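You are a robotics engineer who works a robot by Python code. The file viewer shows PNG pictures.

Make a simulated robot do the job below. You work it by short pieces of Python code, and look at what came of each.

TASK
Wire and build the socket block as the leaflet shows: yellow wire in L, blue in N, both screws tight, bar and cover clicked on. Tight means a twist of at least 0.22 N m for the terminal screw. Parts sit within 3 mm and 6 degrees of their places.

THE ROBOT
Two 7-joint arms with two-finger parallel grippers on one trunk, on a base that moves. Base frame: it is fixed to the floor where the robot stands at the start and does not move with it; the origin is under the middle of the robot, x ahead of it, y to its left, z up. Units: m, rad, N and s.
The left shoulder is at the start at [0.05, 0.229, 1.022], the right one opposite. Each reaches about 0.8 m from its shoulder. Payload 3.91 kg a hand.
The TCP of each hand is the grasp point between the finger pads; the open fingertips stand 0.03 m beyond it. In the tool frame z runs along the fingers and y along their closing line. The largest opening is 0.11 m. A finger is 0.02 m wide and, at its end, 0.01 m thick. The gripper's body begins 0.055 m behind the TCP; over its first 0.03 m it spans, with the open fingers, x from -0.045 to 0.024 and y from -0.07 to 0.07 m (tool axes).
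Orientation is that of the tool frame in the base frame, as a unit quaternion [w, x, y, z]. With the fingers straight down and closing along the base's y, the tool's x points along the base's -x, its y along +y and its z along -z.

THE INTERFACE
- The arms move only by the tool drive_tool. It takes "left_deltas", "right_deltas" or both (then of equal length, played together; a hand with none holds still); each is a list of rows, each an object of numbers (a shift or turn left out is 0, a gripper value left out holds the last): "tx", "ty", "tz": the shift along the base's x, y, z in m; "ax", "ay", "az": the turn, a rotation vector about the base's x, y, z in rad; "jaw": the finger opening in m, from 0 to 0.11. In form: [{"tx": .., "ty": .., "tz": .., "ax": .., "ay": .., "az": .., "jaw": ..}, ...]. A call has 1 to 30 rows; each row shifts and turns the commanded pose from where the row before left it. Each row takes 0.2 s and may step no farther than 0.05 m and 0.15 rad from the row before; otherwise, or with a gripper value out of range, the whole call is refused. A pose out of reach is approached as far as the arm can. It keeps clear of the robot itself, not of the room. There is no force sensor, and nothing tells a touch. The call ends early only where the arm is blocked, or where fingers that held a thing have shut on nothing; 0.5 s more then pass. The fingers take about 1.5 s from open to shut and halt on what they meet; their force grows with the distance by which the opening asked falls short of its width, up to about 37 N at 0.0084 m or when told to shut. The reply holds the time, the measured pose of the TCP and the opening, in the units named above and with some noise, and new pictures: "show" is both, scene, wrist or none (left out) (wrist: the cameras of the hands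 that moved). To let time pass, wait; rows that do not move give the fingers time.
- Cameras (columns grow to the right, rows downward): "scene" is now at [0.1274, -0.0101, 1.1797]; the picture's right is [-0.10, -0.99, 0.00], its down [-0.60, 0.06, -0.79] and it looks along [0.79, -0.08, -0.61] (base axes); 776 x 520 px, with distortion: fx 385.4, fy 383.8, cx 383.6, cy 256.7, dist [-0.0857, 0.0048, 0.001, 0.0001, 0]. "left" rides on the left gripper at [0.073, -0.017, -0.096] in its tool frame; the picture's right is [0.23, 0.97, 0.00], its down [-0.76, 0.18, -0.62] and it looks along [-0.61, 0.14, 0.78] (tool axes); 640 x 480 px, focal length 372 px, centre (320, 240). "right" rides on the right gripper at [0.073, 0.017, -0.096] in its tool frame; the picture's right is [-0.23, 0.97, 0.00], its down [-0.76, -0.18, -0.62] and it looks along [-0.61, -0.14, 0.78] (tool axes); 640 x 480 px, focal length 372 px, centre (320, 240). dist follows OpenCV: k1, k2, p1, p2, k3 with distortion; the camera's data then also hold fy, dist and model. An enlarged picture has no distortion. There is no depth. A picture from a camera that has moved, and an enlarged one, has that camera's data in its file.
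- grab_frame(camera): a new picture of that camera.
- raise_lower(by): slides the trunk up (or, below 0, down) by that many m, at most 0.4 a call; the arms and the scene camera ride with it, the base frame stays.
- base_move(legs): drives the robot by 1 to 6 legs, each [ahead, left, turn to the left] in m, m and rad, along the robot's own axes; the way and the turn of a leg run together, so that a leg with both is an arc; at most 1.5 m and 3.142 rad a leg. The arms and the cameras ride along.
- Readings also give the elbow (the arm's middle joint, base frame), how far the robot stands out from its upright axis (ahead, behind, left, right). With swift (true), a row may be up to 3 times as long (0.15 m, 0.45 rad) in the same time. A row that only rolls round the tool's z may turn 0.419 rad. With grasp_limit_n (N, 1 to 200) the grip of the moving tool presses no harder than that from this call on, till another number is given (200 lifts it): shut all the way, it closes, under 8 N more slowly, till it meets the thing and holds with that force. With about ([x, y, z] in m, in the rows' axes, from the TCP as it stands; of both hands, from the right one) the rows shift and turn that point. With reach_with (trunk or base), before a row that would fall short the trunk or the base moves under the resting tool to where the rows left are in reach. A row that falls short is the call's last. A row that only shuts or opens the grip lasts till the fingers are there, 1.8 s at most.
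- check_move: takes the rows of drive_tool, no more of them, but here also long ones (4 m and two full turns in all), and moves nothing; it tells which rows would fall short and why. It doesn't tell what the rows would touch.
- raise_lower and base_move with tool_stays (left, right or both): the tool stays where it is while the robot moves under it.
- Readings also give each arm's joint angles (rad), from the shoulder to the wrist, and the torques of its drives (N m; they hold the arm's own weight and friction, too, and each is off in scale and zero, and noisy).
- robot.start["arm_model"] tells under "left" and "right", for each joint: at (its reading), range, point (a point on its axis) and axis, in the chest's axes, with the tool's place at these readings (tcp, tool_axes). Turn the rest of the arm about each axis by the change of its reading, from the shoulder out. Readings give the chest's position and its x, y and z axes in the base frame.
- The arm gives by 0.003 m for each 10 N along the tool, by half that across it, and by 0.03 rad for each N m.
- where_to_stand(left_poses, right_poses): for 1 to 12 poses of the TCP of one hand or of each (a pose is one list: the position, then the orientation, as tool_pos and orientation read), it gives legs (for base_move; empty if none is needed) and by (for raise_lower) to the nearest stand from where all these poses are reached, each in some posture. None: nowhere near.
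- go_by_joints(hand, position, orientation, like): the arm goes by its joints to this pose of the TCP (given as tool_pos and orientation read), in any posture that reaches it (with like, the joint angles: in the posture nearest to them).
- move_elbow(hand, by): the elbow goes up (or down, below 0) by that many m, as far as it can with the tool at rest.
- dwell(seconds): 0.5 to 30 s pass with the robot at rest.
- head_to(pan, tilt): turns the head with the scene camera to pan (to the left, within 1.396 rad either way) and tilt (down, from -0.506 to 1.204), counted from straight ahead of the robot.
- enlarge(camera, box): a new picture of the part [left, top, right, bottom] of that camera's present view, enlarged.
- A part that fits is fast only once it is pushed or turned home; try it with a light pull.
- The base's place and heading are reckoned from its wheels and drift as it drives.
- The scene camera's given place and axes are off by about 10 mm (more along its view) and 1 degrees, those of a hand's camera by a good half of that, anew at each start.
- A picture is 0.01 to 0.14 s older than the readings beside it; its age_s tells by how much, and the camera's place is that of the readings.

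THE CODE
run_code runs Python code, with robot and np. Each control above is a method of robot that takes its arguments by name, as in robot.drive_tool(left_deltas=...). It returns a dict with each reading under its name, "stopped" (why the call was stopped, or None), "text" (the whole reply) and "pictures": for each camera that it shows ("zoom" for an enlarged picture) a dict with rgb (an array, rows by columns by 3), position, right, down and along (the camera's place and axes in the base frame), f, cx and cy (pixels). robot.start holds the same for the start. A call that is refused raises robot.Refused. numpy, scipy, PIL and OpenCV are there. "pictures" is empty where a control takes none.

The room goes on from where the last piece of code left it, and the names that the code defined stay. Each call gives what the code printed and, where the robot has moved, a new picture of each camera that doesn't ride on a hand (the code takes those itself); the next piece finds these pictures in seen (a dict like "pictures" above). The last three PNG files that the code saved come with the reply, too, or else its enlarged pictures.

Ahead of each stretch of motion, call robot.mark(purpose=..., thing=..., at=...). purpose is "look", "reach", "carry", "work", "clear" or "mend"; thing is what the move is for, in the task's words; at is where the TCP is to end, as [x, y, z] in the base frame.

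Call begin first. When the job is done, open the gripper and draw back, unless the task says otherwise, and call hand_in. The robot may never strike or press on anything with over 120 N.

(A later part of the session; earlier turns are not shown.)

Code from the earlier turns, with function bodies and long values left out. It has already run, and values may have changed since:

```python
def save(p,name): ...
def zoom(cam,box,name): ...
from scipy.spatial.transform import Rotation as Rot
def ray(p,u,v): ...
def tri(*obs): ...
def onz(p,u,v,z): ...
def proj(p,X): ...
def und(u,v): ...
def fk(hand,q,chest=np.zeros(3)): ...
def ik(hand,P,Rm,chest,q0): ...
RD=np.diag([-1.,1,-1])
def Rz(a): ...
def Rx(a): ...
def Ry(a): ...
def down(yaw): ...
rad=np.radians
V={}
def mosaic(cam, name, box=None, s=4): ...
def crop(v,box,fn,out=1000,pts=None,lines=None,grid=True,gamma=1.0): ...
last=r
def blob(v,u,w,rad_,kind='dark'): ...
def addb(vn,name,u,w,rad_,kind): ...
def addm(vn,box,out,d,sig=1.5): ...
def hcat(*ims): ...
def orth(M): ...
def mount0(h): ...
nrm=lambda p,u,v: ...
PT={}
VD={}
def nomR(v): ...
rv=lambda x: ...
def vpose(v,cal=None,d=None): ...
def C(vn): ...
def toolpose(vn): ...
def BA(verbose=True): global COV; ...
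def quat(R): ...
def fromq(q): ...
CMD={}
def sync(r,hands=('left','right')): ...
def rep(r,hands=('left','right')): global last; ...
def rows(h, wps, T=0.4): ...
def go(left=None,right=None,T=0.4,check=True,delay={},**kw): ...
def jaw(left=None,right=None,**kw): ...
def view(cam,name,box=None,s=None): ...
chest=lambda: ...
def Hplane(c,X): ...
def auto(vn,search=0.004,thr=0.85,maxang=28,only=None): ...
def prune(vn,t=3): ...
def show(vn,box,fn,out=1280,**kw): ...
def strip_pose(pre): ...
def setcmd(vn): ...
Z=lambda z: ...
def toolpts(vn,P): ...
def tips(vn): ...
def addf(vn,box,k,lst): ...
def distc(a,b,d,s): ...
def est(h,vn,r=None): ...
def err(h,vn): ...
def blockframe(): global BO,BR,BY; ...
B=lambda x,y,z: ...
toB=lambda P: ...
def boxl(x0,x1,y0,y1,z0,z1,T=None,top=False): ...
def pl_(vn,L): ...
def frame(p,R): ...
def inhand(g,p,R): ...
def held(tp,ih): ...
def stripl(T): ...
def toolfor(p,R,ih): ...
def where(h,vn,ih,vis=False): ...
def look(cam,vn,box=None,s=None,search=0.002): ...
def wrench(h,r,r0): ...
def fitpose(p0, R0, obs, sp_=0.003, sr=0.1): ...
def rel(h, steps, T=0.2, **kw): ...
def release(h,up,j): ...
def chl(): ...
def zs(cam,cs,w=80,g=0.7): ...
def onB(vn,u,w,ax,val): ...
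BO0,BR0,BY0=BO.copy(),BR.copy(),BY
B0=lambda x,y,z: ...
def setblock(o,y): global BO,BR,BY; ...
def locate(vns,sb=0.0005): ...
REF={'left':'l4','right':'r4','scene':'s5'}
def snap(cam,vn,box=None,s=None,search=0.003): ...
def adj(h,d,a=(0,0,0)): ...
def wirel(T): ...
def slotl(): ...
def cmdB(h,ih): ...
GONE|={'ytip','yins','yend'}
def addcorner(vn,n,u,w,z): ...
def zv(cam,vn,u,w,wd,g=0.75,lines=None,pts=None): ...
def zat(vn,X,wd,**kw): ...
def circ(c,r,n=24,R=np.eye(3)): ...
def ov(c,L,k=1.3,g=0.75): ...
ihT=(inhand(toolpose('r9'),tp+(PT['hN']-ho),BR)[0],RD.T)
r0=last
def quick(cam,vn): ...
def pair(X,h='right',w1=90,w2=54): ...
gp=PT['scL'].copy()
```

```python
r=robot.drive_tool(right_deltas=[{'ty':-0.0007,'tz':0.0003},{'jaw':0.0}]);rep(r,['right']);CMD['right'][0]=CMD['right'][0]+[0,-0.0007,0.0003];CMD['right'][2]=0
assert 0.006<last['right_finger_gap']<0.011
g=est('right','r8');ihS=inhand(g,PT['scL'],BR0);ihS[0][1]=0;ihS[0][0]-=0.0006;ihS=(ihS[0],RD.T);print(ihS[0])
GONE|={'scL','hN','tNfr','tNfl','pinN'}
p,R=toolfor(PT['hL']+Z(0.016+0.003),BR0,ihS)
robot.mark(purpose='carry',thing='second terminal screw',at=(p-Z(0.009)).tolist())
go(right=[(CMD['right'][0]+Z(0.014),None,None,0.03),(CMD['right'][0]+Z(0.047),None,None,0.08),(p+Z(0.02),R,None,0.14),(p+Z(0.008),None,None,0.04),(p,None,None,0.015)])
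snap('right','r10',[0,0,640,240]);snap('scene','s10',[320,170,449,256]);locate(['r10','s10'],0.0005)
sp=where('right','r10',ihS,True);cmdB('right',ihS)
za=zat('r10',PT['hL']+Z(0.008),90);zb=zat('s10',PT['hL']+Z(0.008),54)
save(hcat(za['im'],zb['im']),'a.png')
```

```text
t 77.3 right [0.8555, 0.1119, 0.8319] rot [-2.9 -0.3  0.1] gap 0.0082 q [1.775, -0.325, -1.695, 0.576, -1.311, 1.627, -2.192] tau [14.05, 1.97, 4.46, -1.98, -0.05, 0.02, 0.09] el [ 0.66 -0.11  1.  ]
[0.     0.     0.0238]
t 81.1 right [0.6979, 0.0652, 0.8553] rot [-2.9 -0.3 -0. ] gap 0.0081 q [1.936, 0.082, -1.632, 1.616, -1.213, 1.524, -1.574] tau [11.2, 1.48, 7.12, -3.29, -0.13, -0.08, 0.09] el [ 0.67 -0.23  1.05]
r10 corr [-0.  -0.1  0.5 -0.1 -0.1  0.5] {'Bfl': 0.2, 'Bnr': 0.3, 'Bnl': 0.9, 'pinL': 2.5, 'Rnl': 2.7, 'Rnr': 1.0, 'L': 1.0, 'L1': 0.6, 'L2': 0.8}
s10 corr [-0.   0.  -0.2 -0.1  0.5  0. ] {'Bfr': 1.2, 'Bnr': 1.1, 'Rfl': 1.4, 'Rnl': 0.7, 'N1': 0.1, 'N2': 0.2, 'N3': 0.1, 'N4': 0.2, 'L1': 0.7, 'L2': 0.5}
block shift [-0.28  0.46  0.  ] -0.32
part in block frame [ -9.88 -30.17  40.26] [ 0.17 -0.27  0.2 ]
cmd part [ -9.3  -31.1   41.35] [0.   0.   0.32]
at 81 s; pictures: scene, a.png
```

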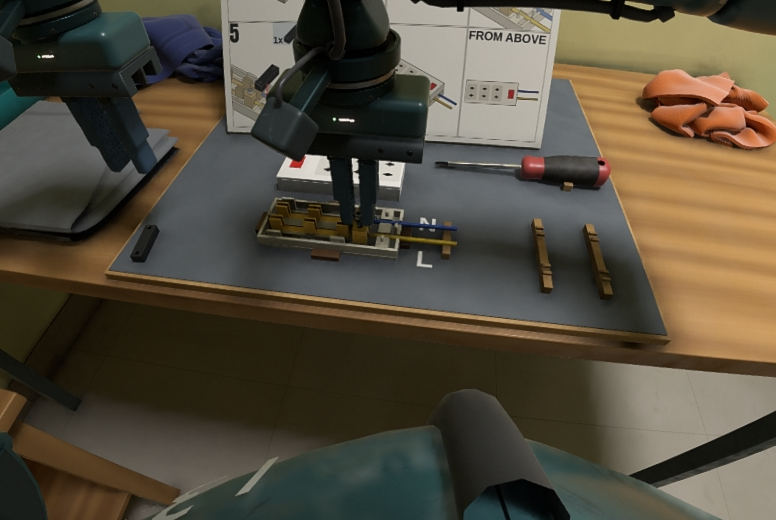

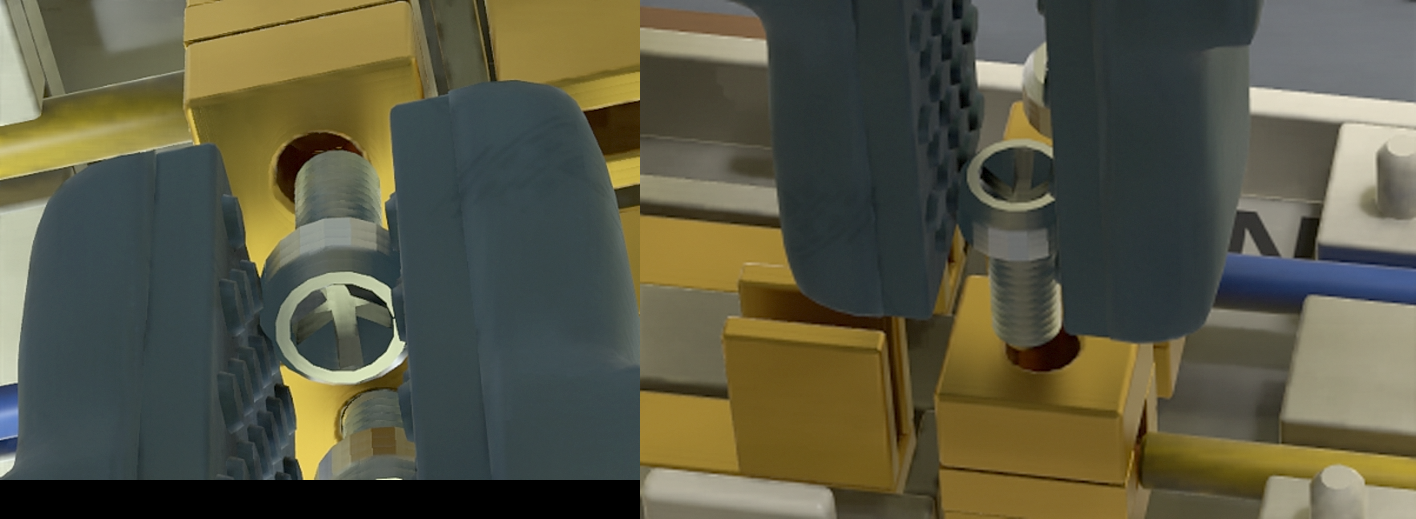

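```python
hd,e=tri((za,341,327),(zb,373,175));tp,e2=tri((za,337,187),(zb,387,323));ho,e3=tri((za,321,175),(zb,402,344))
print(toB(hd),e,toB(tp),e2,toB(ho),e3)
REF['right']='r10'
ihT=(inhand(toolpose('r10'),tp+(PT['hL']-ho),BR)[0],RD.T)
d=toB(ho)-toB(tp);print(d)
rel('right',[((d[0],d[1]*0.8,d[2]+1.3),None,0.005)]);r0=last
sp=where('right','r10',ihT);cmdB('right',ihT)
za,zb=pair(PT['hL']+Z(0.006))
```

```text
[-10.33 -29.98  40.42] [0.0002, 0.0002] [ -9.69 -30.    24.76] [0.0001, 0.0001] [ -9.37 -30.97  22.41] [0.0001, 0.0001]
[ 0.32 -0.97 -2.35]
t 82.0 right [0.6977, 0.0646, 0.8559] rot [-2.9 -0.3  0.1] gap 0.0081 q [1.936, 0.086, -1.632, 1.62, -1.213, 1.524, -1.574] tau [11.07, 2.01, 7.4, -2.73, -0.08, -0.07, 0.09] el [ 0.66 -0.24  1.05]
part in block frame [ -9.7  -31.53  24.68] [ 0.17 -0.26  0.2 ]
cmd part [ -8.88 -31.93  24.73] [0.   0.   0.32]
at 82 s; pictures: scene, a.png
```

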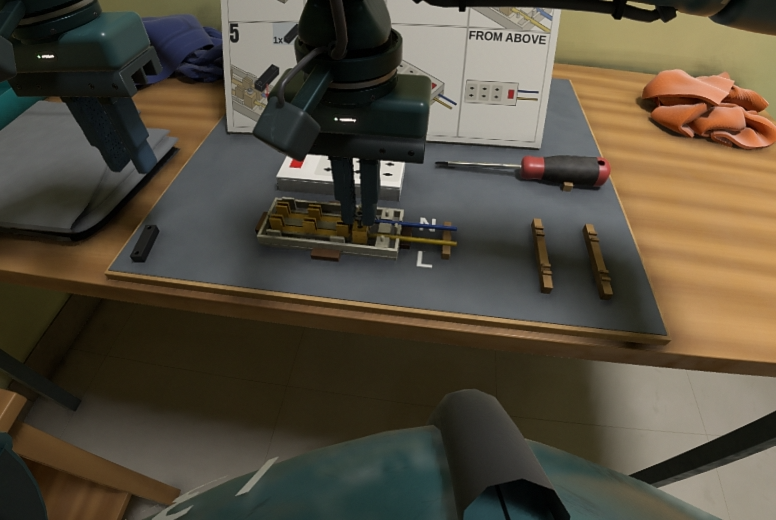

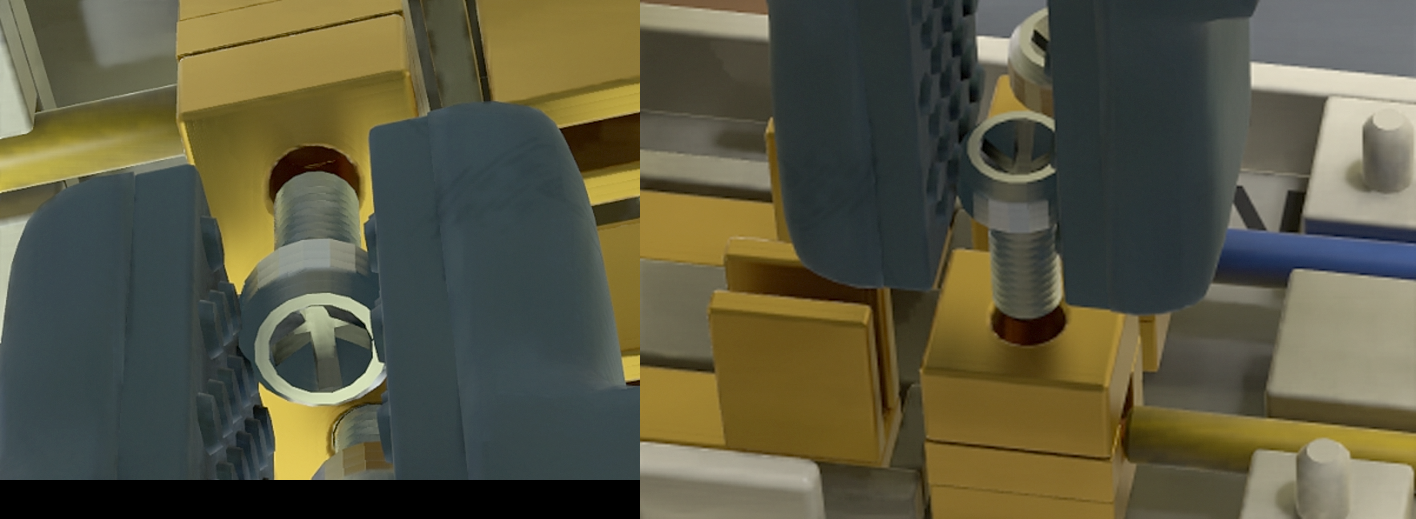

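```python
tp,e2=tri((za,316,208),(zb,388,295));ho,e3=tri((za,314,189),(zb,389,318));d=toB(ho)-toB(tp);print(d)
rel('right',[((d[0]-0.5,d[1]+0.15,-1.2),None,0.007),((0,0,-3.4),None,0.007)])
sp=where('right','r10',ihT);cmdB('right',ihT);print(wrench('right',last,r0))
if toB(sp[0])[2]<21.2:
    rel('right',[((0,0,-3.8),None,0.009)])
    sp=where('right','r10',ihT);cmdB('right',ihT);print(wrench('right',last,r0))
za,zb=pair(PT['hL']+Z(0.006))
```

```text
[ 0.01 -0.02 -2.33]
t 83.2 right [0.6977, 0.064, 0.8507] rot [-2.9 -0.3  0.1] gap 0.0081 q [1.929, 0.086, -1.637, 1.627, -1.222, 1.515, -1.571] tau [11.01, 1.86, 7.3, -2.55, -0.09, -0.1, 0.08] el [ 0.66 -0.23  1.05]
part in block frame [-10.06 -31.01  20.17] [ 0.26 -0.34  0.33]
cmd part [ -9.37 -31.8   20.13] [0.   0.   0.32]
[ 0.47  0.09  0.5  -0.05  0.1  -0.01]
t 84.1 right [0.6982, 0.0637, 0.8495] rot [-2.9 -0.3  0.1] gap 0.0081 q [1.925, 0.087, -1.641, 1.628, -1.225, 1.513, -1.569] tau [9.33, 0.49, 5.8, -2.46, -0.22, -0.16, 0.1] el [ 0.67 -0.24  1.05]
part in block frame [ -9.6  -31.81  17.75] [ 0.14 -0.27  0.15]
cmd part [ -9.37 -31.8   16.33] [0.   0.   0.32]
[-1.29 -4.01  5.42  0.68 -0.09  0.01]
at 84 s; pictures: scene, a.png
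```

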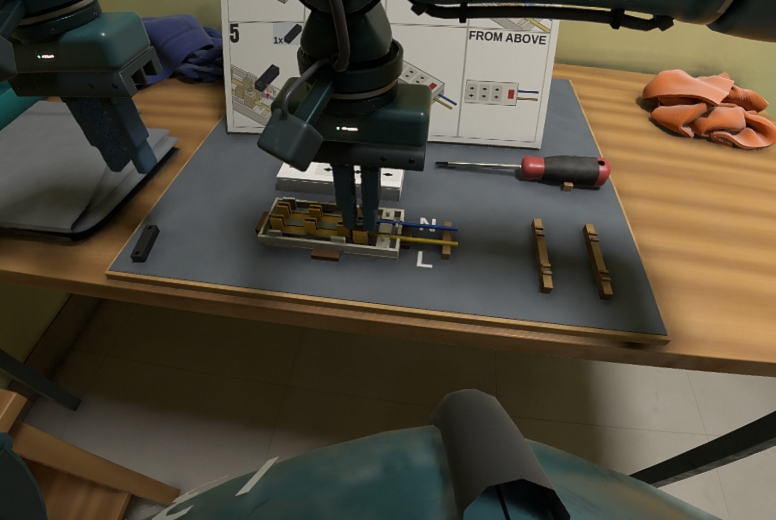

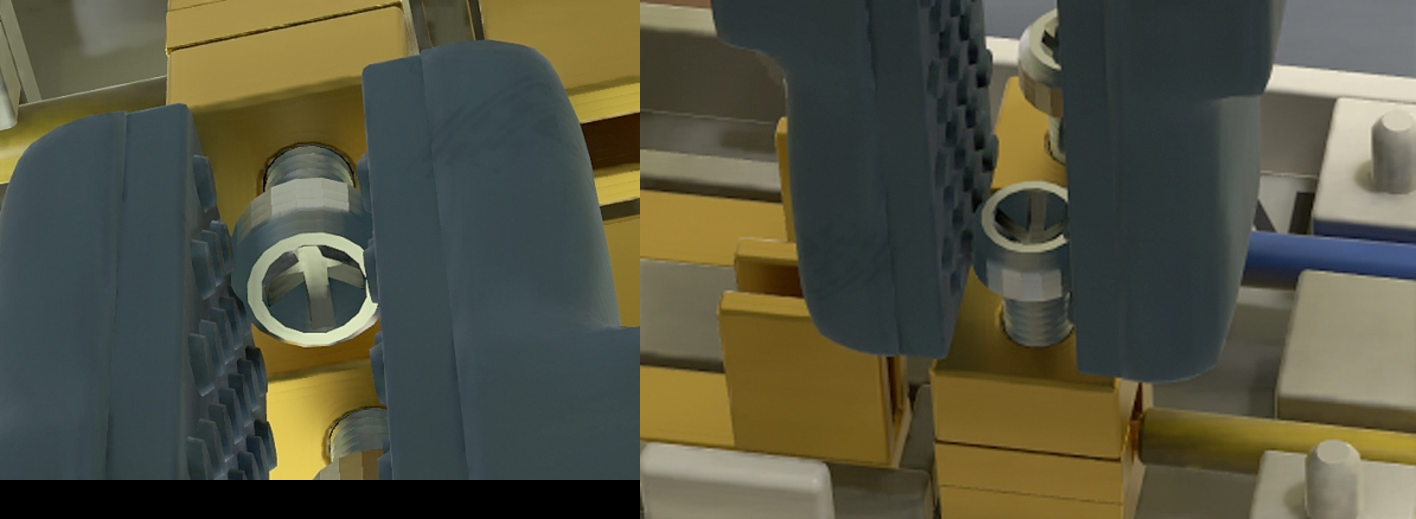

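```python
crop('s1',[2820,1100,4020,1400],'a.png',1800)
crop('r1',[800,560,1700,860],'b.png',1800)
save(np.concatenate([crop('s1',[2840,1180,2980,1240],None,1260,gamma=0.5),crop('r1',[1550,590,1690,650],None,1260,gamma=0.5)]),'c.png')
```

```text
at 84 s; pictures: a.png, b.png, c.png
```

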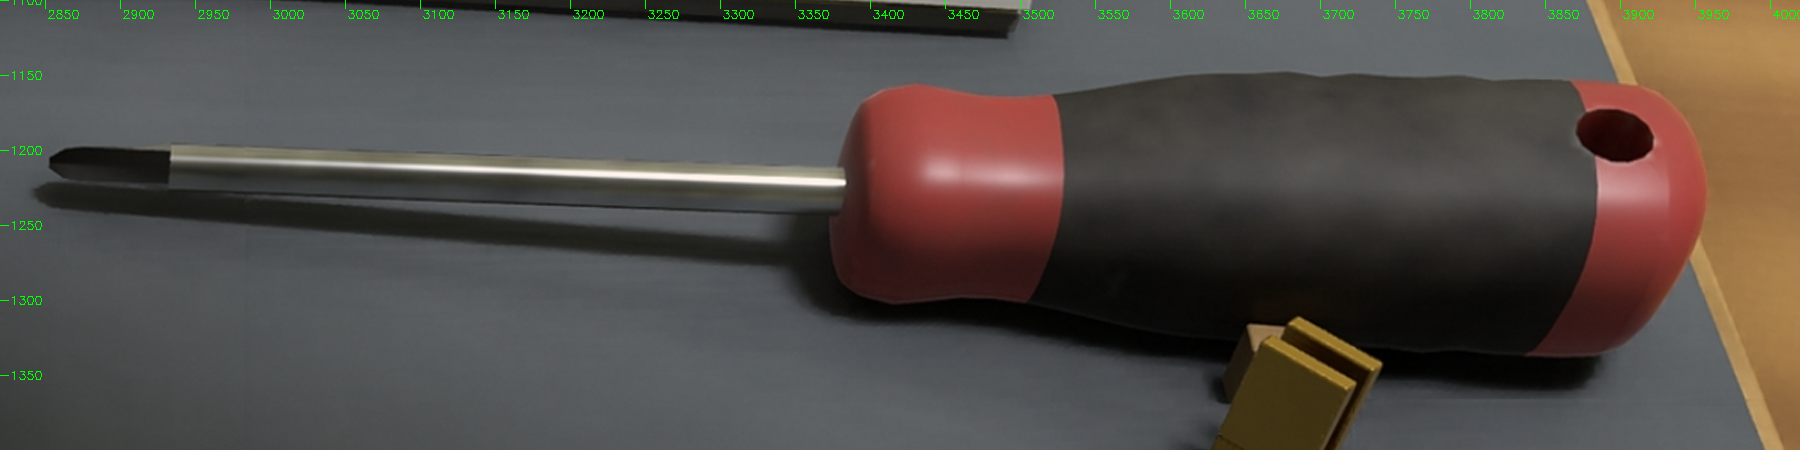

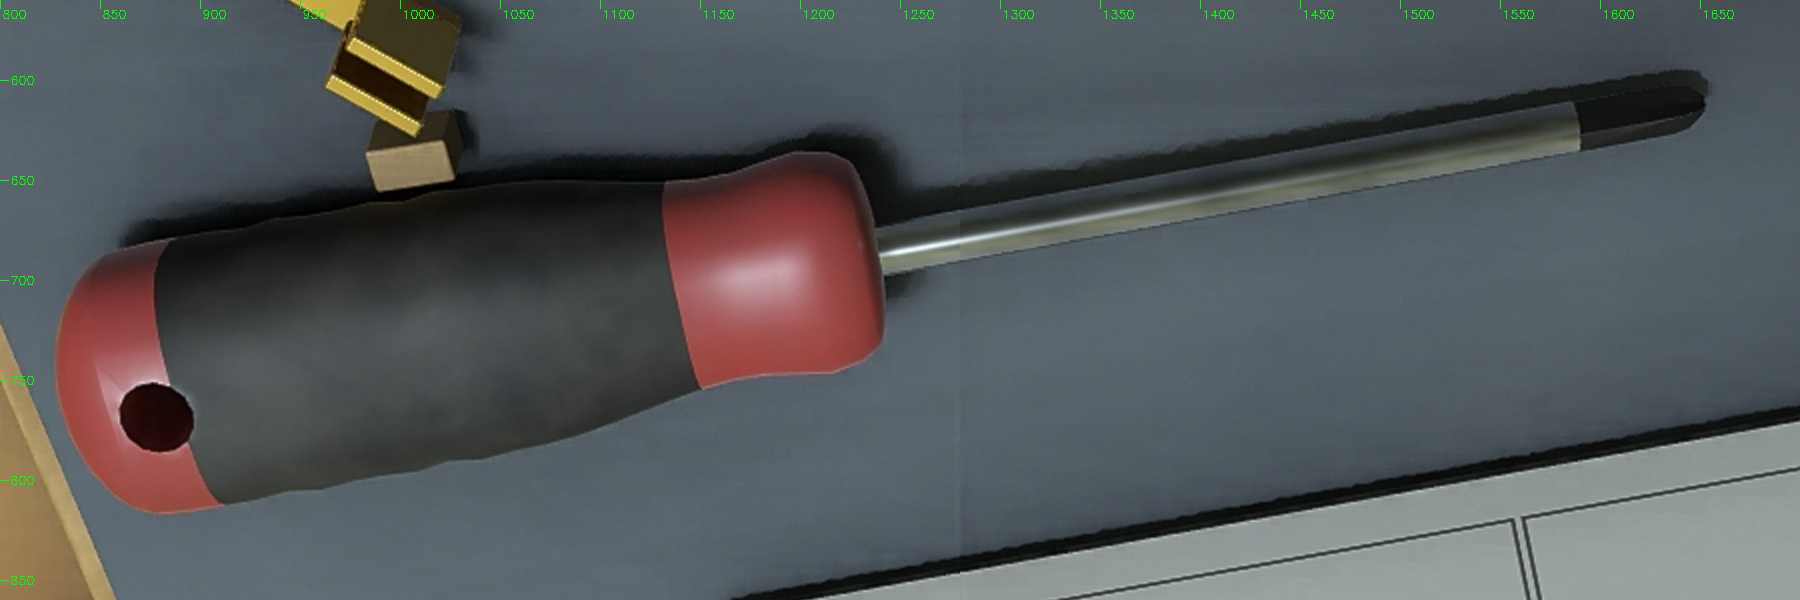

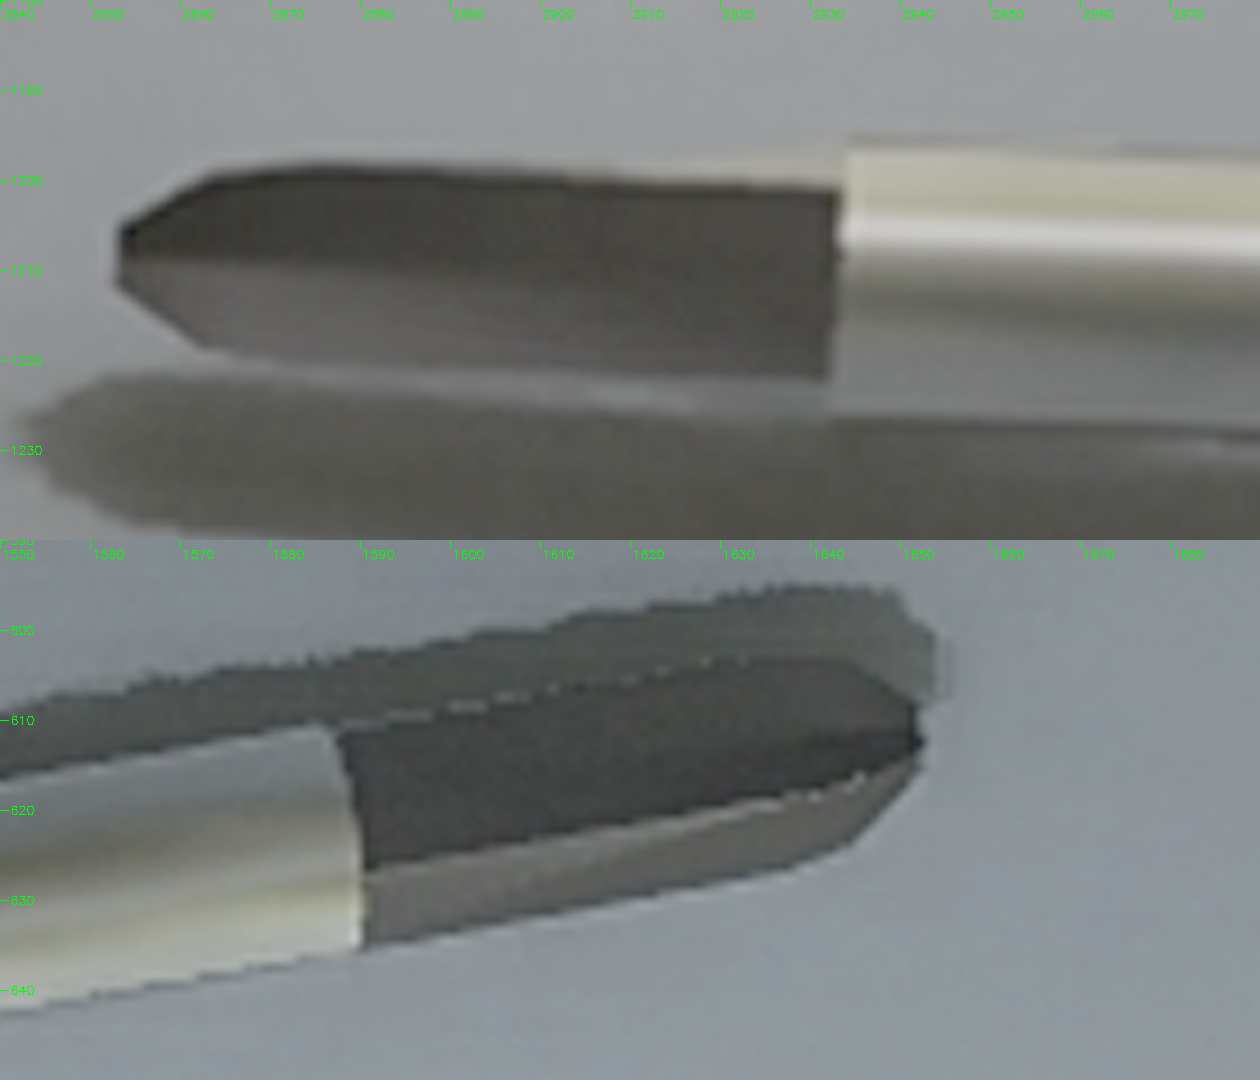

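```python
a_=lambda u,w:(C('s1'),2820+u/1.5,1100+w/1.5);b_=lambda u,w:(C('r1'),800+u/2,560+w/2)
sdT=tri(a_(50,163),b_(1704,104))[0];sdH=tri(a_(842,191),b_(880,250))[0];sdK=tri(a_(1550,217),b_(197,372))[0]
print(sdT,sdH,sdK,toB(sdT),toB(sdH),toB(sdK))
ax=(sdT-sdH)/np.linalg.norm(sdT-sdH);print(ax,(sdT-sdK)/np.linalg.norm(sdT-sdK))
def prof(c,u,w):
    o,d=ray(c,u,w);n=np.cross(d,ax);n/=np.linalg.norm(n);s=np.linalg.lstsq(np.c_[d,ax],sdT-o,rcond=None)[0];return round(s[1]*1000,1),round((o-sdT)@n*1000,1)
print([prof(*b_(*q)) for q in[(1577,102),(880,226),(865,180),(812,151),(740,174),(665,182),(560,181),(460,187),(380,201),(280,219),(172,239),(110,257),(70,300),(56,370),(100,486),(160,514),(222,505),(320,489),(480,460),(580,435),(703,389),(770,375),(835,372)]])
print([prof(*a_(*q)) for q in[(915,84),(1052,95),(1200,73),(1290,72),(1450,76),(1572,81),(1650,90),(895,303),(1028,302),(1200,337),(1420,351),(1527,354),(1600,354)]])
print('chock',toB(tri(a_(1249,325),b_(445,141))[0]),'hole',toB(tri(a_(1615,135),b_(157,417))[0]))
print(chest(),last['left_joint angles'],last['right_joint angles'])
```

```text
[ 0.8308 -0.0102  0.7961] [ 0.8247 -0.1124  0.8028] [ 0.82   -0.199   0.8078] [126.88 -98.01   5.17] [ 126.48 -200.45   11.81] [ 126.62 -287.1    16.88]
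[ 0.0593  0.9961 -0.0647] [ 0.0568  0.9965 -0.0618]
[(np.float64(15.3), np.float64(-2.9)), (np.float64(102.0), np.float64(-2.8)), (np.float64(102.8), np.float64(-8.6)), (np.float64(108.6), np.float64(-13.2)), (np.float64(117.9), np.float64(-12.0)), (np.float64(127.1), np.float64(-12.6)), (np.float64(139.8), np.float64(-14.9)), (np.float64(152.1), np.float64(-16.3)), (np.float64(162.2), np.float64(-16.4)), (np.float64(174.8), np.float64(-16.3)), (np.float64(188.5), np.float64(-16.3)), (np.float64(196.5), np.float64(-15.4)), (np.float64(202.7), np.float64(-11.2)), (np.float64(206.4), np.float64(-3.1)), (np.float64(204.2), np.float64(12.0)), (np.float64(197.4), np.float64(16.7)), (np.float64(189.5), np.float64(16.9)), (np.float64(176.9), np.float64(17.1)), (np.float64(156.4), np.float64(16.9)), (np.float64(143.5), np.float64(16.0)), (np.float64(127.3), np.float64(13.1)), (np.float64(118.7), np.float64(12.8)), (np.float64(110.7), np.float64(13.8))]
[(np.float64(110.2), np.float64(13.7)), (np.float64(127.2), np.float64(12.8)), (np.float64(144.7), np.float64(16.1)), (np.float64(155.5), np.float64(16.6)), (np.float64(174.6), np.float64(16.7)), (np.float64(189.0), np.float64(16.5)), (np.float64(198.3), np.float64(15.7)), (np.float64(111.1), np.float64(-14.0)), (np.float64(127.6), np.float64(-13.2)), (np.float64(149.3), np.float64(-16.8)), (np.float64(176.2), np.float64(-17.5)), (np.float64(189.1), np.float64(-17.3)), (np.float64(197.8), np.float64(-16.9))]
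chock [ 102.72 -248.22   13.94] hole [ 124.08 -288.38   31.27]
[ 0.3209 -0.0002  0.9418] [2.0, 1.094, -1.599, 1.967, -1.25, 1.824, -2.285] [1.925, 0.087, -1.641, 1.628, -1.225, 1.513, -1.569]
at 84 s; pictures: none, as the robot has not moved
```

```python
robot.mark(purpose='clear',thing='second terminal screw',at=[0.62,-0.21,1.0])
release('right',0.001,0.019)
GONE|={'hL'}
p,R=est('left','l4');print((p-CMD['left'][0])*1000)
ax=np.array([0.058,0.9963,-0.0632]);ax/=np.linalg.norm(ax)
xt=-ax;yt=np.cross([0,0,-1.],xt);yt/=np.linalg.norm(yt);zt=np.cross(xt,yt);Rpick=np.c_[xt,yt,zt];print(Rpick)
Ppick=sdT-ax*0.120-zt*0.0205;print(Ppick,toB(Ppick+zt*0.03))
robot.mark(purpose='reach',thing='screwdriver',at=Ppick.tolist())
go(right=[(CMD['right'][0]+Z(0.03),None,None,0.08),([0.62,-0.21,1.0],down(0),0.07,0.2)],
   left=[([0.77,0.08,0.905],down(rad(45)),0.05,0.17),(Ppick+Z(0.06),Rpick,None,0.17),(Ppick+Z(0.03),None,None,0.05)],delay={'left':6})
snap('left','l6',[0,0,640,360]);locate(['l6'],1e-6);err('left','l6')
def sdl(tip,a):
    L=[(tip,tip-a*0.206)];R=Rot.align_vectors([a],[[0,0,1]])[0].as_matrix()
    for s,r in((15.3,2.9),(110,13.6),(127.2,12.9),(189,16.7)): L+=circ(tip-a*s/1000,r,R=R)
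    return L
show('l6',[0,0,2560,1440],'a.png',lines=pl_('l6',sdl(sdT,ax)))
```

```text
t 84.8 right [0.6969, 0.0635, 0.8485] rot [-2.9 -0.5  0.1] gap 0.019 q [1.923, 0.087, -1.642, 1.635, -1.229, 1.508, -1.564] tau [11.36, 1.9, 7.35, -2.97, 0.0, 0.03, 0.01] el [ 0.66 -0.24  1.05]
[-0.4203 -0.0811 -3.3429]
[[-0.058  -0.9983 -0.0037]
 [-0.9963  0.0581 -0.0631]
 [ 0.0632  0.     -0.998 ]]
[ 0.8239 -0.1285  0.8242] [ 126.57 -218.37    3.27]
t 90.1 left [0.8254, -0.1279, 0.8531] rot [86.5  0.4 -3.7] gap 0.0512 q [1.873, -0.269, -1.751, 0.766, -1.145, 1.553, -0.618] tau [13.95, 2.12, 3.29, -2.36, -0.1, -0.12, 0.04] el [0.65 0.13 1.02]
t 90.1 right [0.6173, -0.2083, 1.0003] rot [-0.1 -0.2 -0. ] gap 0.0704 q [2.264, 0.944, -1.456, 2.056, -0.859, 1.936, -1.866] tau [7.18, -2.89, 5.38, -4.12, -0.07, -0.02, 0.08] el [ 0.52 -0.47  1.07]
l6 corr [0. 0. 0. 0. 0. 0.] {}
block shift [-0.28  0.46  0.  ] -0.32
left est [ 0.8259 -0.1291  0.8532] minus cmd [ 2.1 -0.7 -0.9] [-0.04 -0.02 -0.08]
at 90 s; pictures: scene, a.png
```

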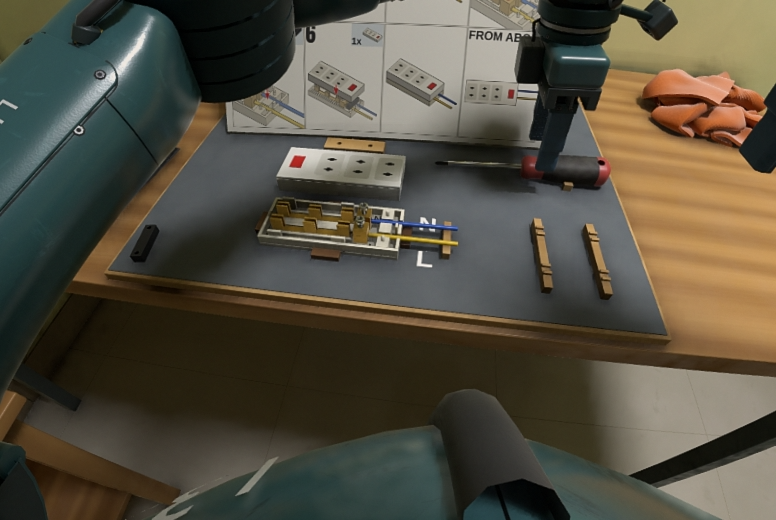

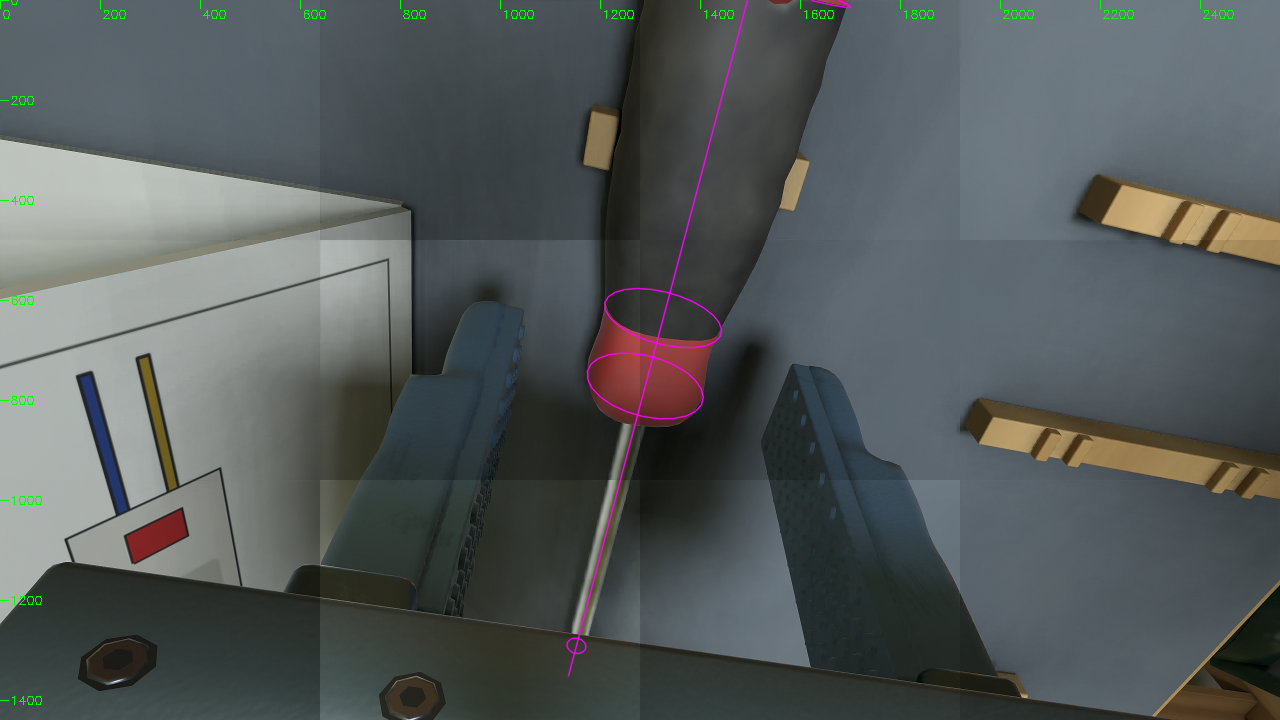

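```python
adj('left',(1.2,-0.3,-0.8))
go(left=[(Ppick,None,None,0.04)],T=0.2);err('left','l4');tauL0=last
jaw(left=0,grasp_limit_n=200)
g=est('left','l4');PICK=[np.copy(a) for a in CMD['left']];PICKg=g
Rsd=np.c_[yt,np.cross(-ax,yt),-ax]
ihD=inhand(g,sdT,Rsd);print(ihD)
assert 0.02<last['left_finger_gap']<0.03
GONE.add('sdtip')
Rup=np.array([[0,0,1.],[-1,0,0],[0,-1,0]]).T
Pup=np.array([0.735,-0.07+0.0205,0.95])
robot.mark(purpose='carry',thing='screwdriver',at=Pup.tolist())
go(left=[(Ppick+Z(0.045),None,None,0.07),(Pup,Rup,None,0.12)],right=[([0.655,-0.07,1.008],down(0),None,0.12)],delay={'right':9})
err('left','l4');err('right','r10')
view('left','l7',[0,0,640,360],2);view('right','r11',[0,0,640,360],2)
save(hcat(V['l7']['low'],V['r11']['low']),'a.png')
```

```text
t 91.3 left [0.8215, -0.1288, 0.8238] rot [86.5  0.4 -3.7] gap 0.0512 q [1.829, -0.248, -1.775, 0.838, -1.169, 1.492, -0.581] tau [13.97, 2.77, 3.74, -1.74, -0.09, -0.19, 0.08] el [0.66 0.14 1.01]
left est [ 0.8217 -0.1301  0.8224] minus cmd [-2.2 -1.7 -1.8] [-0.07  0.08 -0.14]
t 92.1 left [0.8219, -0.1286, 0.8239] rot [86.5  0.4 -3.7] gap 0.0265 q [1.829, -0.246, -1.775, 0.836, -1.169, 1.492, -0.581] tau [14.34, 2.72, 3.84, -1.61, 0.05, -0.09, 0.07] el [0.66 0.14 1.01]
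(array([-0.1207, -0.0011,  0.0188]), array([[-0.0015, -0.0024,  1.    ],
       [ 1.    , -0.0008,  0.0015],
       [ 0.0008,  1.    ,  0.0024]]))
t 96.2 left [0.7349, -0.0497, 0.952] rot [ 89.8   0.1 -89.9] gap 0.0264 q [1.239, 0.653, -1.14, 1.953, -0.852, 0.461, -0.84] tau [12.19, 0.29, 5.96, 1.29, 0.27, -0.79, 0.09] el [0.62 0.4  0.87]
t 96.2 right [0.653, -0.0689, 1.0079] rot [-0.1 -0.2 -0. ] gap 0.0704 q [2.246, 0.478, -1.494, 1.789, -0.888, 1.791, -1.724] tau [8.91, 0.67, 5.95, -4.05, -0.16, -0.1, 0.02] el [ 0.59 -0.35  1.12]
left est [ 0.7359 -0.0499  0.9501] minus cmd [ 0.9 -0.4  0.1] [ 0.2  -0.41  0.24]
right est [ 0.653  -0.0694  1.0078] minus cmd [-2.   0.6 -0.2] [-0.02 -0.08 -0.2 ]
at 96 s; pictures: scene, a.png
```

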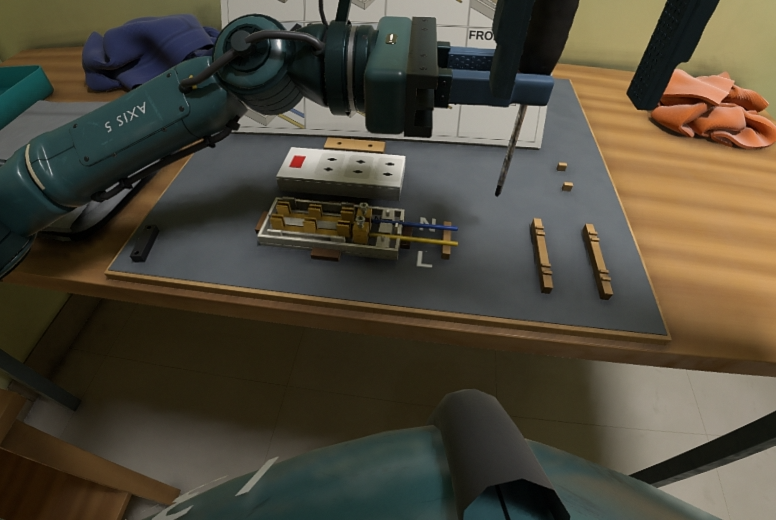

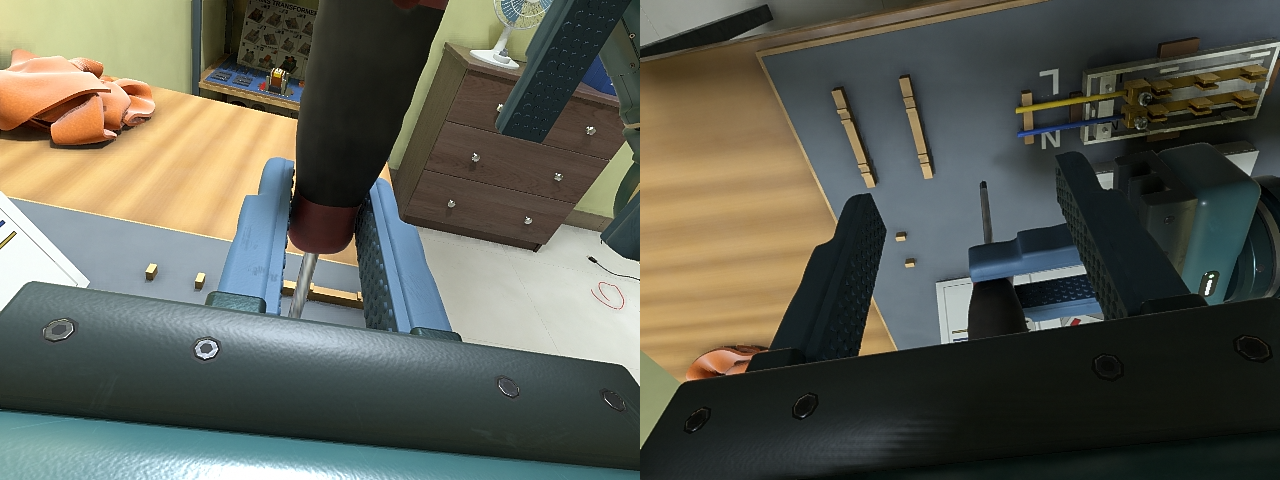

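```python
r=robot.move_elbow(hand='left',by=0.13);rep(r,['left']);err('left','l4')
REF['left']='l4'
snap('right','r11',[160,0,640,360]);snap('scene','s11',[390,0,600,256]);locate(['r11','s11'],0.0005);view('left','l7',[160,0,480,360])
p,R=est('left','l4');t0,R0=mount0('left');VD['l7']=np.r_[p+R@t0-V['l7']['position'],Rot.from_matrix(R@R0@nomR(V['l7']).T).as_rotvec()]
ihD[0][1]=0
sp=held(est('left','l4'),ihD);print(sp)
L=sdl(sp[0],-sp[1][:,2])
save(hcat(crop('l7',[1000,0,1900,1400],None,900,lines=pl_('l7',L),gamma=0.7),crop('r11',[1200,680,1700,1400],None,900,lines=pl_('r11',L),gamma=0.6),crop('s11',[3100,200,3800,1480],None,900,lines=pl_('s11',L),gamma=0.7)),'a.png')
```

```text
t 98.1 left [0.7348, -0.0484, 0.9516] rot [ 89.7  -0.2 -89.8] gap 0.0264 q [1.784, 0.698, -1.796, 1.957, 0.489, 0.367, -1.97] tau [12.12, -0.93, 6.03, -0.94, 0.34, 0.47, 0.08] el [0.62 0.41 0.99]
left est [ 0.7341 -0.0504  0.9499] minus cmd [-0.9 -0.9 -0.1] [ 0.16 -0.33  0.03]
r11 corr [ 0.4 -0.1  0.  -1.2 -1.   0.3] {'Bfl': 0.5, 'Bfr': 1.2, 'Bnr': 0.4, 'chNfl': 15.6, 'K1fl': 0.8, 'K1fr': 1.0, 'K2fl': 1.8, 'K2fr': 0.8, 'Rfl': 0.5, 'Rfr': 0.8, 'K1nl': 0.9, 'K1nr': 0.9, 'K2nl': 0.1, 'K2nr': 0.5, 'Rnl': 0.3, 'Rnr': 0.9, 'L': 0.3, 'N1': 0.2, 'N2': 0.2, 'N3': 12.9, 'N4': 12.1, 'L1': 0.4, 'L2': 0.4}
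s11 corr [ 0.1 -0.2 -0.2  0.4  0.3  0.5] {'Bfr': 0.2, 'Bnr': 1.9, 'K1fl': 0.6, 'K1fr': 0.6, 'K2fl': 2.0, 'K2fr': 0.9, 'Rfl': 0.2, 'Rfr': 0.1, 'K1nl': 0.8, 'K1nr': 0.7, 'K2nl': 0.2, 'K2nr': 0.1, 'Rnl': 0.5, 'Rnr': 1.1, 'N1': 0.3, 'N2': 0.4, 'N3': 0.1, 'N4': 0.5, 'L1': 0.6, 'L2': 0.4}
block shift [-0.35 -0.07  0.  ] -0.11
(array([ 0.7348, -0.0689,  0.8292]), array([[-1.    ,  0.0013, -0.0071],
       [-0.0013, -1.    , -0.0051],
       [-0.0072, -0.0051,  1.    ]]))
at 98 s; pictures: scene, a.png
```

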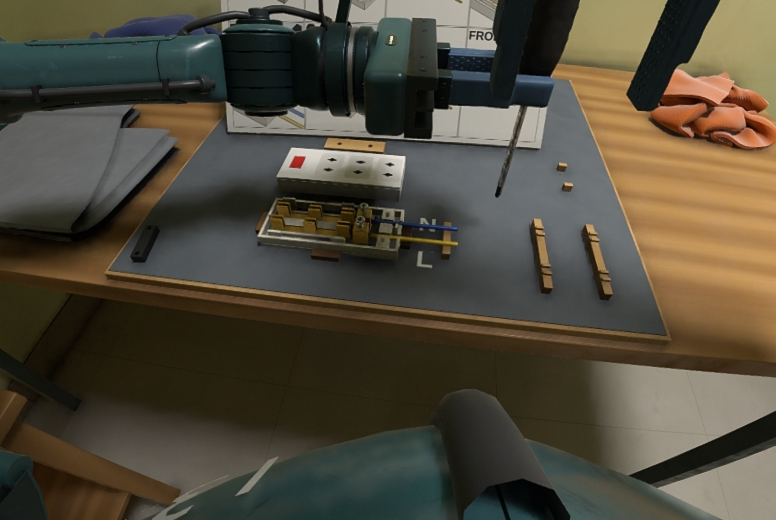

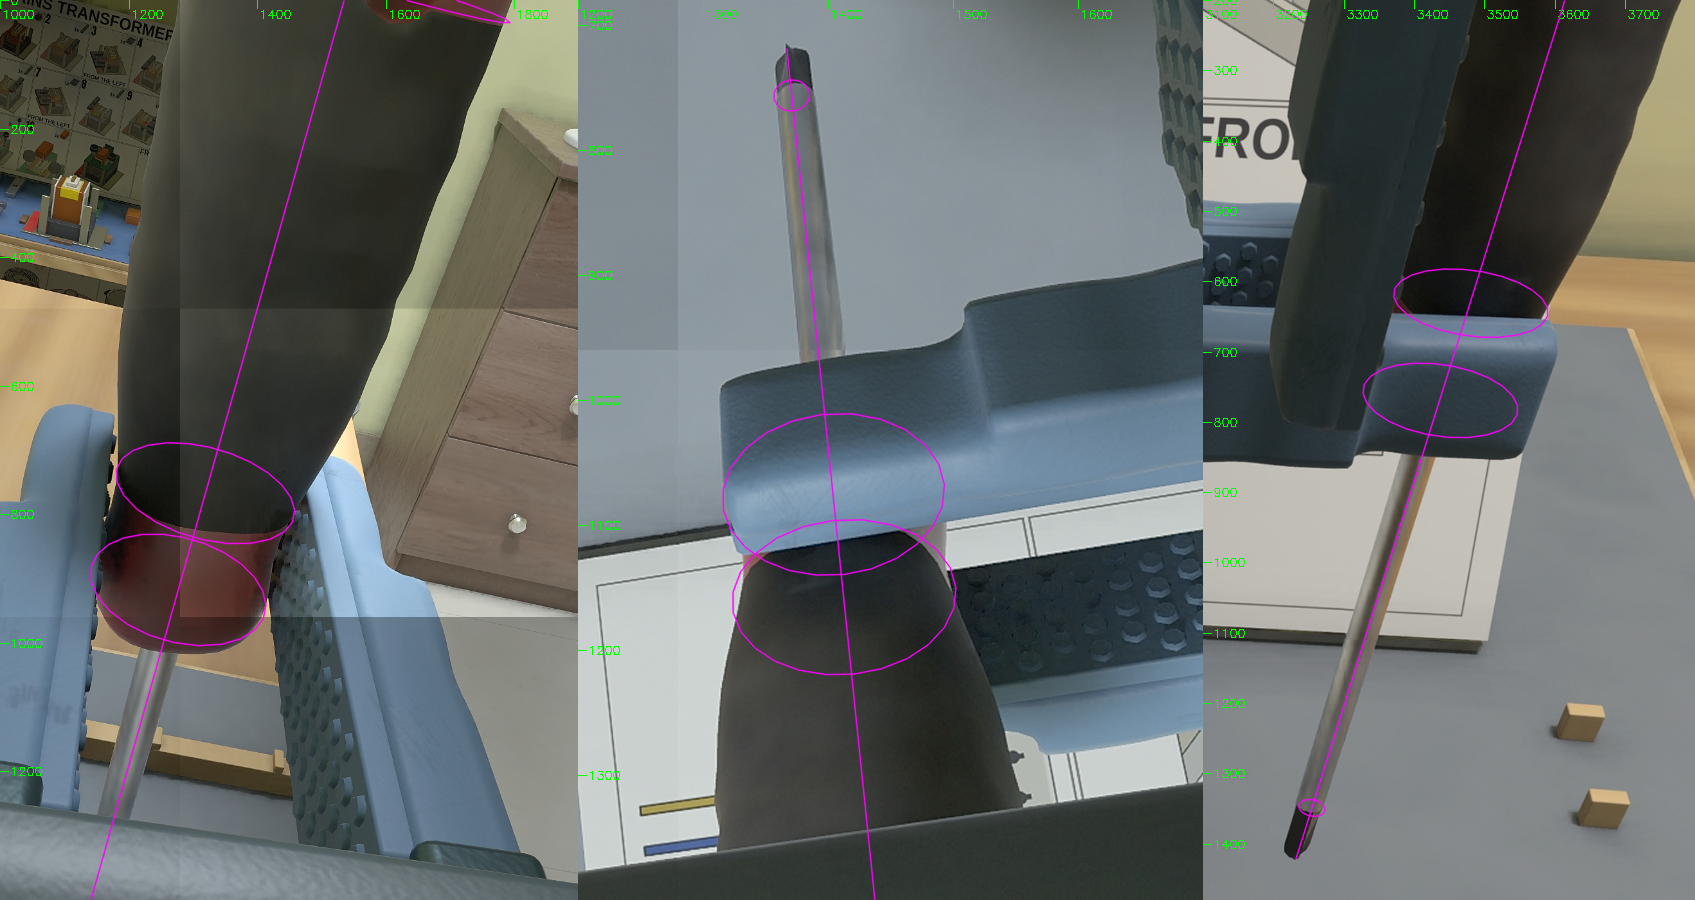

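```python
REF['right']='r11';REF['scene']='s11'
up=sp[1][:,2];Pg=sp[0]+up*0.175+[0,0.0004,0];Rg=Rot.align_vectors([up],[[0,0,1]])[0].as_matrix()@down(0)
robot.mark(purpose='reach',thing='screwdriver handle',at=Pg.tolist())
adj('right',(-0.5,0.4,-0.2))
go(right=[(Pg-[0.01,0,0],Rg,0.05,0.08),(Pg,None,None,0.02)]);err('right','r11');err('left','l4')
quick('left','ql');quick('right','qr')
sp=held(est('left','l4'),ihD);print(inhand(est('right','r11'),sp[0],sp[1])[0],inhand(est('right','r11'),sp[0]+sp[1][:,2]*0.175,sp[1])[0])
save(hcat(zs('left',[(370,110)],290,0.6),zs('right',[(320,180)],440,0.6)),'a.png')
```

```text
t 100.2 right [0.7341, -0.0697, 1.006] rot [-0.1 -0.5  0.1] gap 0.049 q [2.173, 0.405, -1.553, 1.529, -1.023, 1.829, -1.937] tau [10.76, -0.23, 6.66, -3.71, -0.11, 0.0, 0.04] el [ 0.61 -0.33  1.11]
right est [ 0.7331 -0.0704  1.0058] minus cmd [-0.5 -1.   1.6] [-0.31 -0.19 -0.08]
left est [ 0.7349 -0.0498  0.9506] minus cmd [-0.1 -0.3  0.6] [ 0.13 -0.33  0.21]
[-0.0007  0.0021  0.176 ] [-0.0012  0.0012  0.001 ]
at 100 s; pictures: scene, a.png
```

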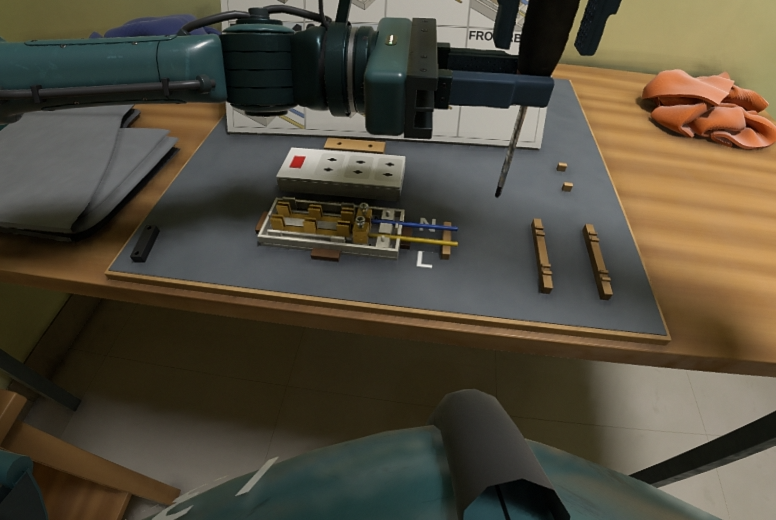

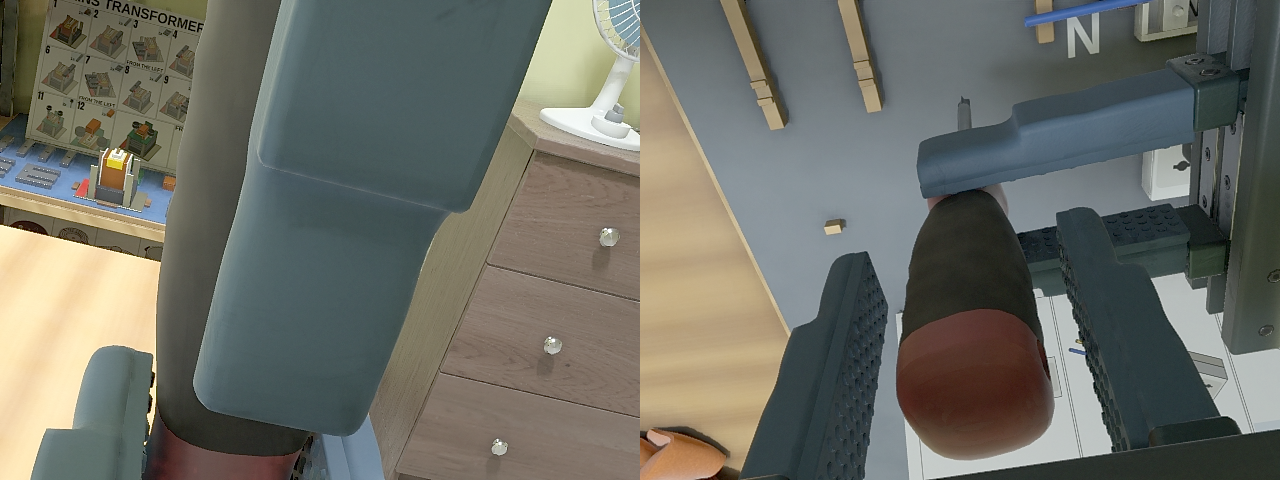

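```python
pr_,Rr_=est('right','r11');T=frame(pr_,Rr_);g2=last['right_finger_gap']*500
L=sdl(sp[0],-sp[1][:,2])+[(T(a,g2+10,30),T(a,g2+10,12)) for a in(-10,10)]
za=zv('left','ql',370,110,290,0.6);zb=zv('right','qr',320,240,240,0.6);zc=zv('right','qr',322,95,80,0.6)
save(hcat(ov(za,L,1),ov(zb,L,1,0.5),ov(zc,L+[(T(0,0,176),T(0,0,150))],1)),'a.png')
```

```text
at 100 s; pictures: a.png
```

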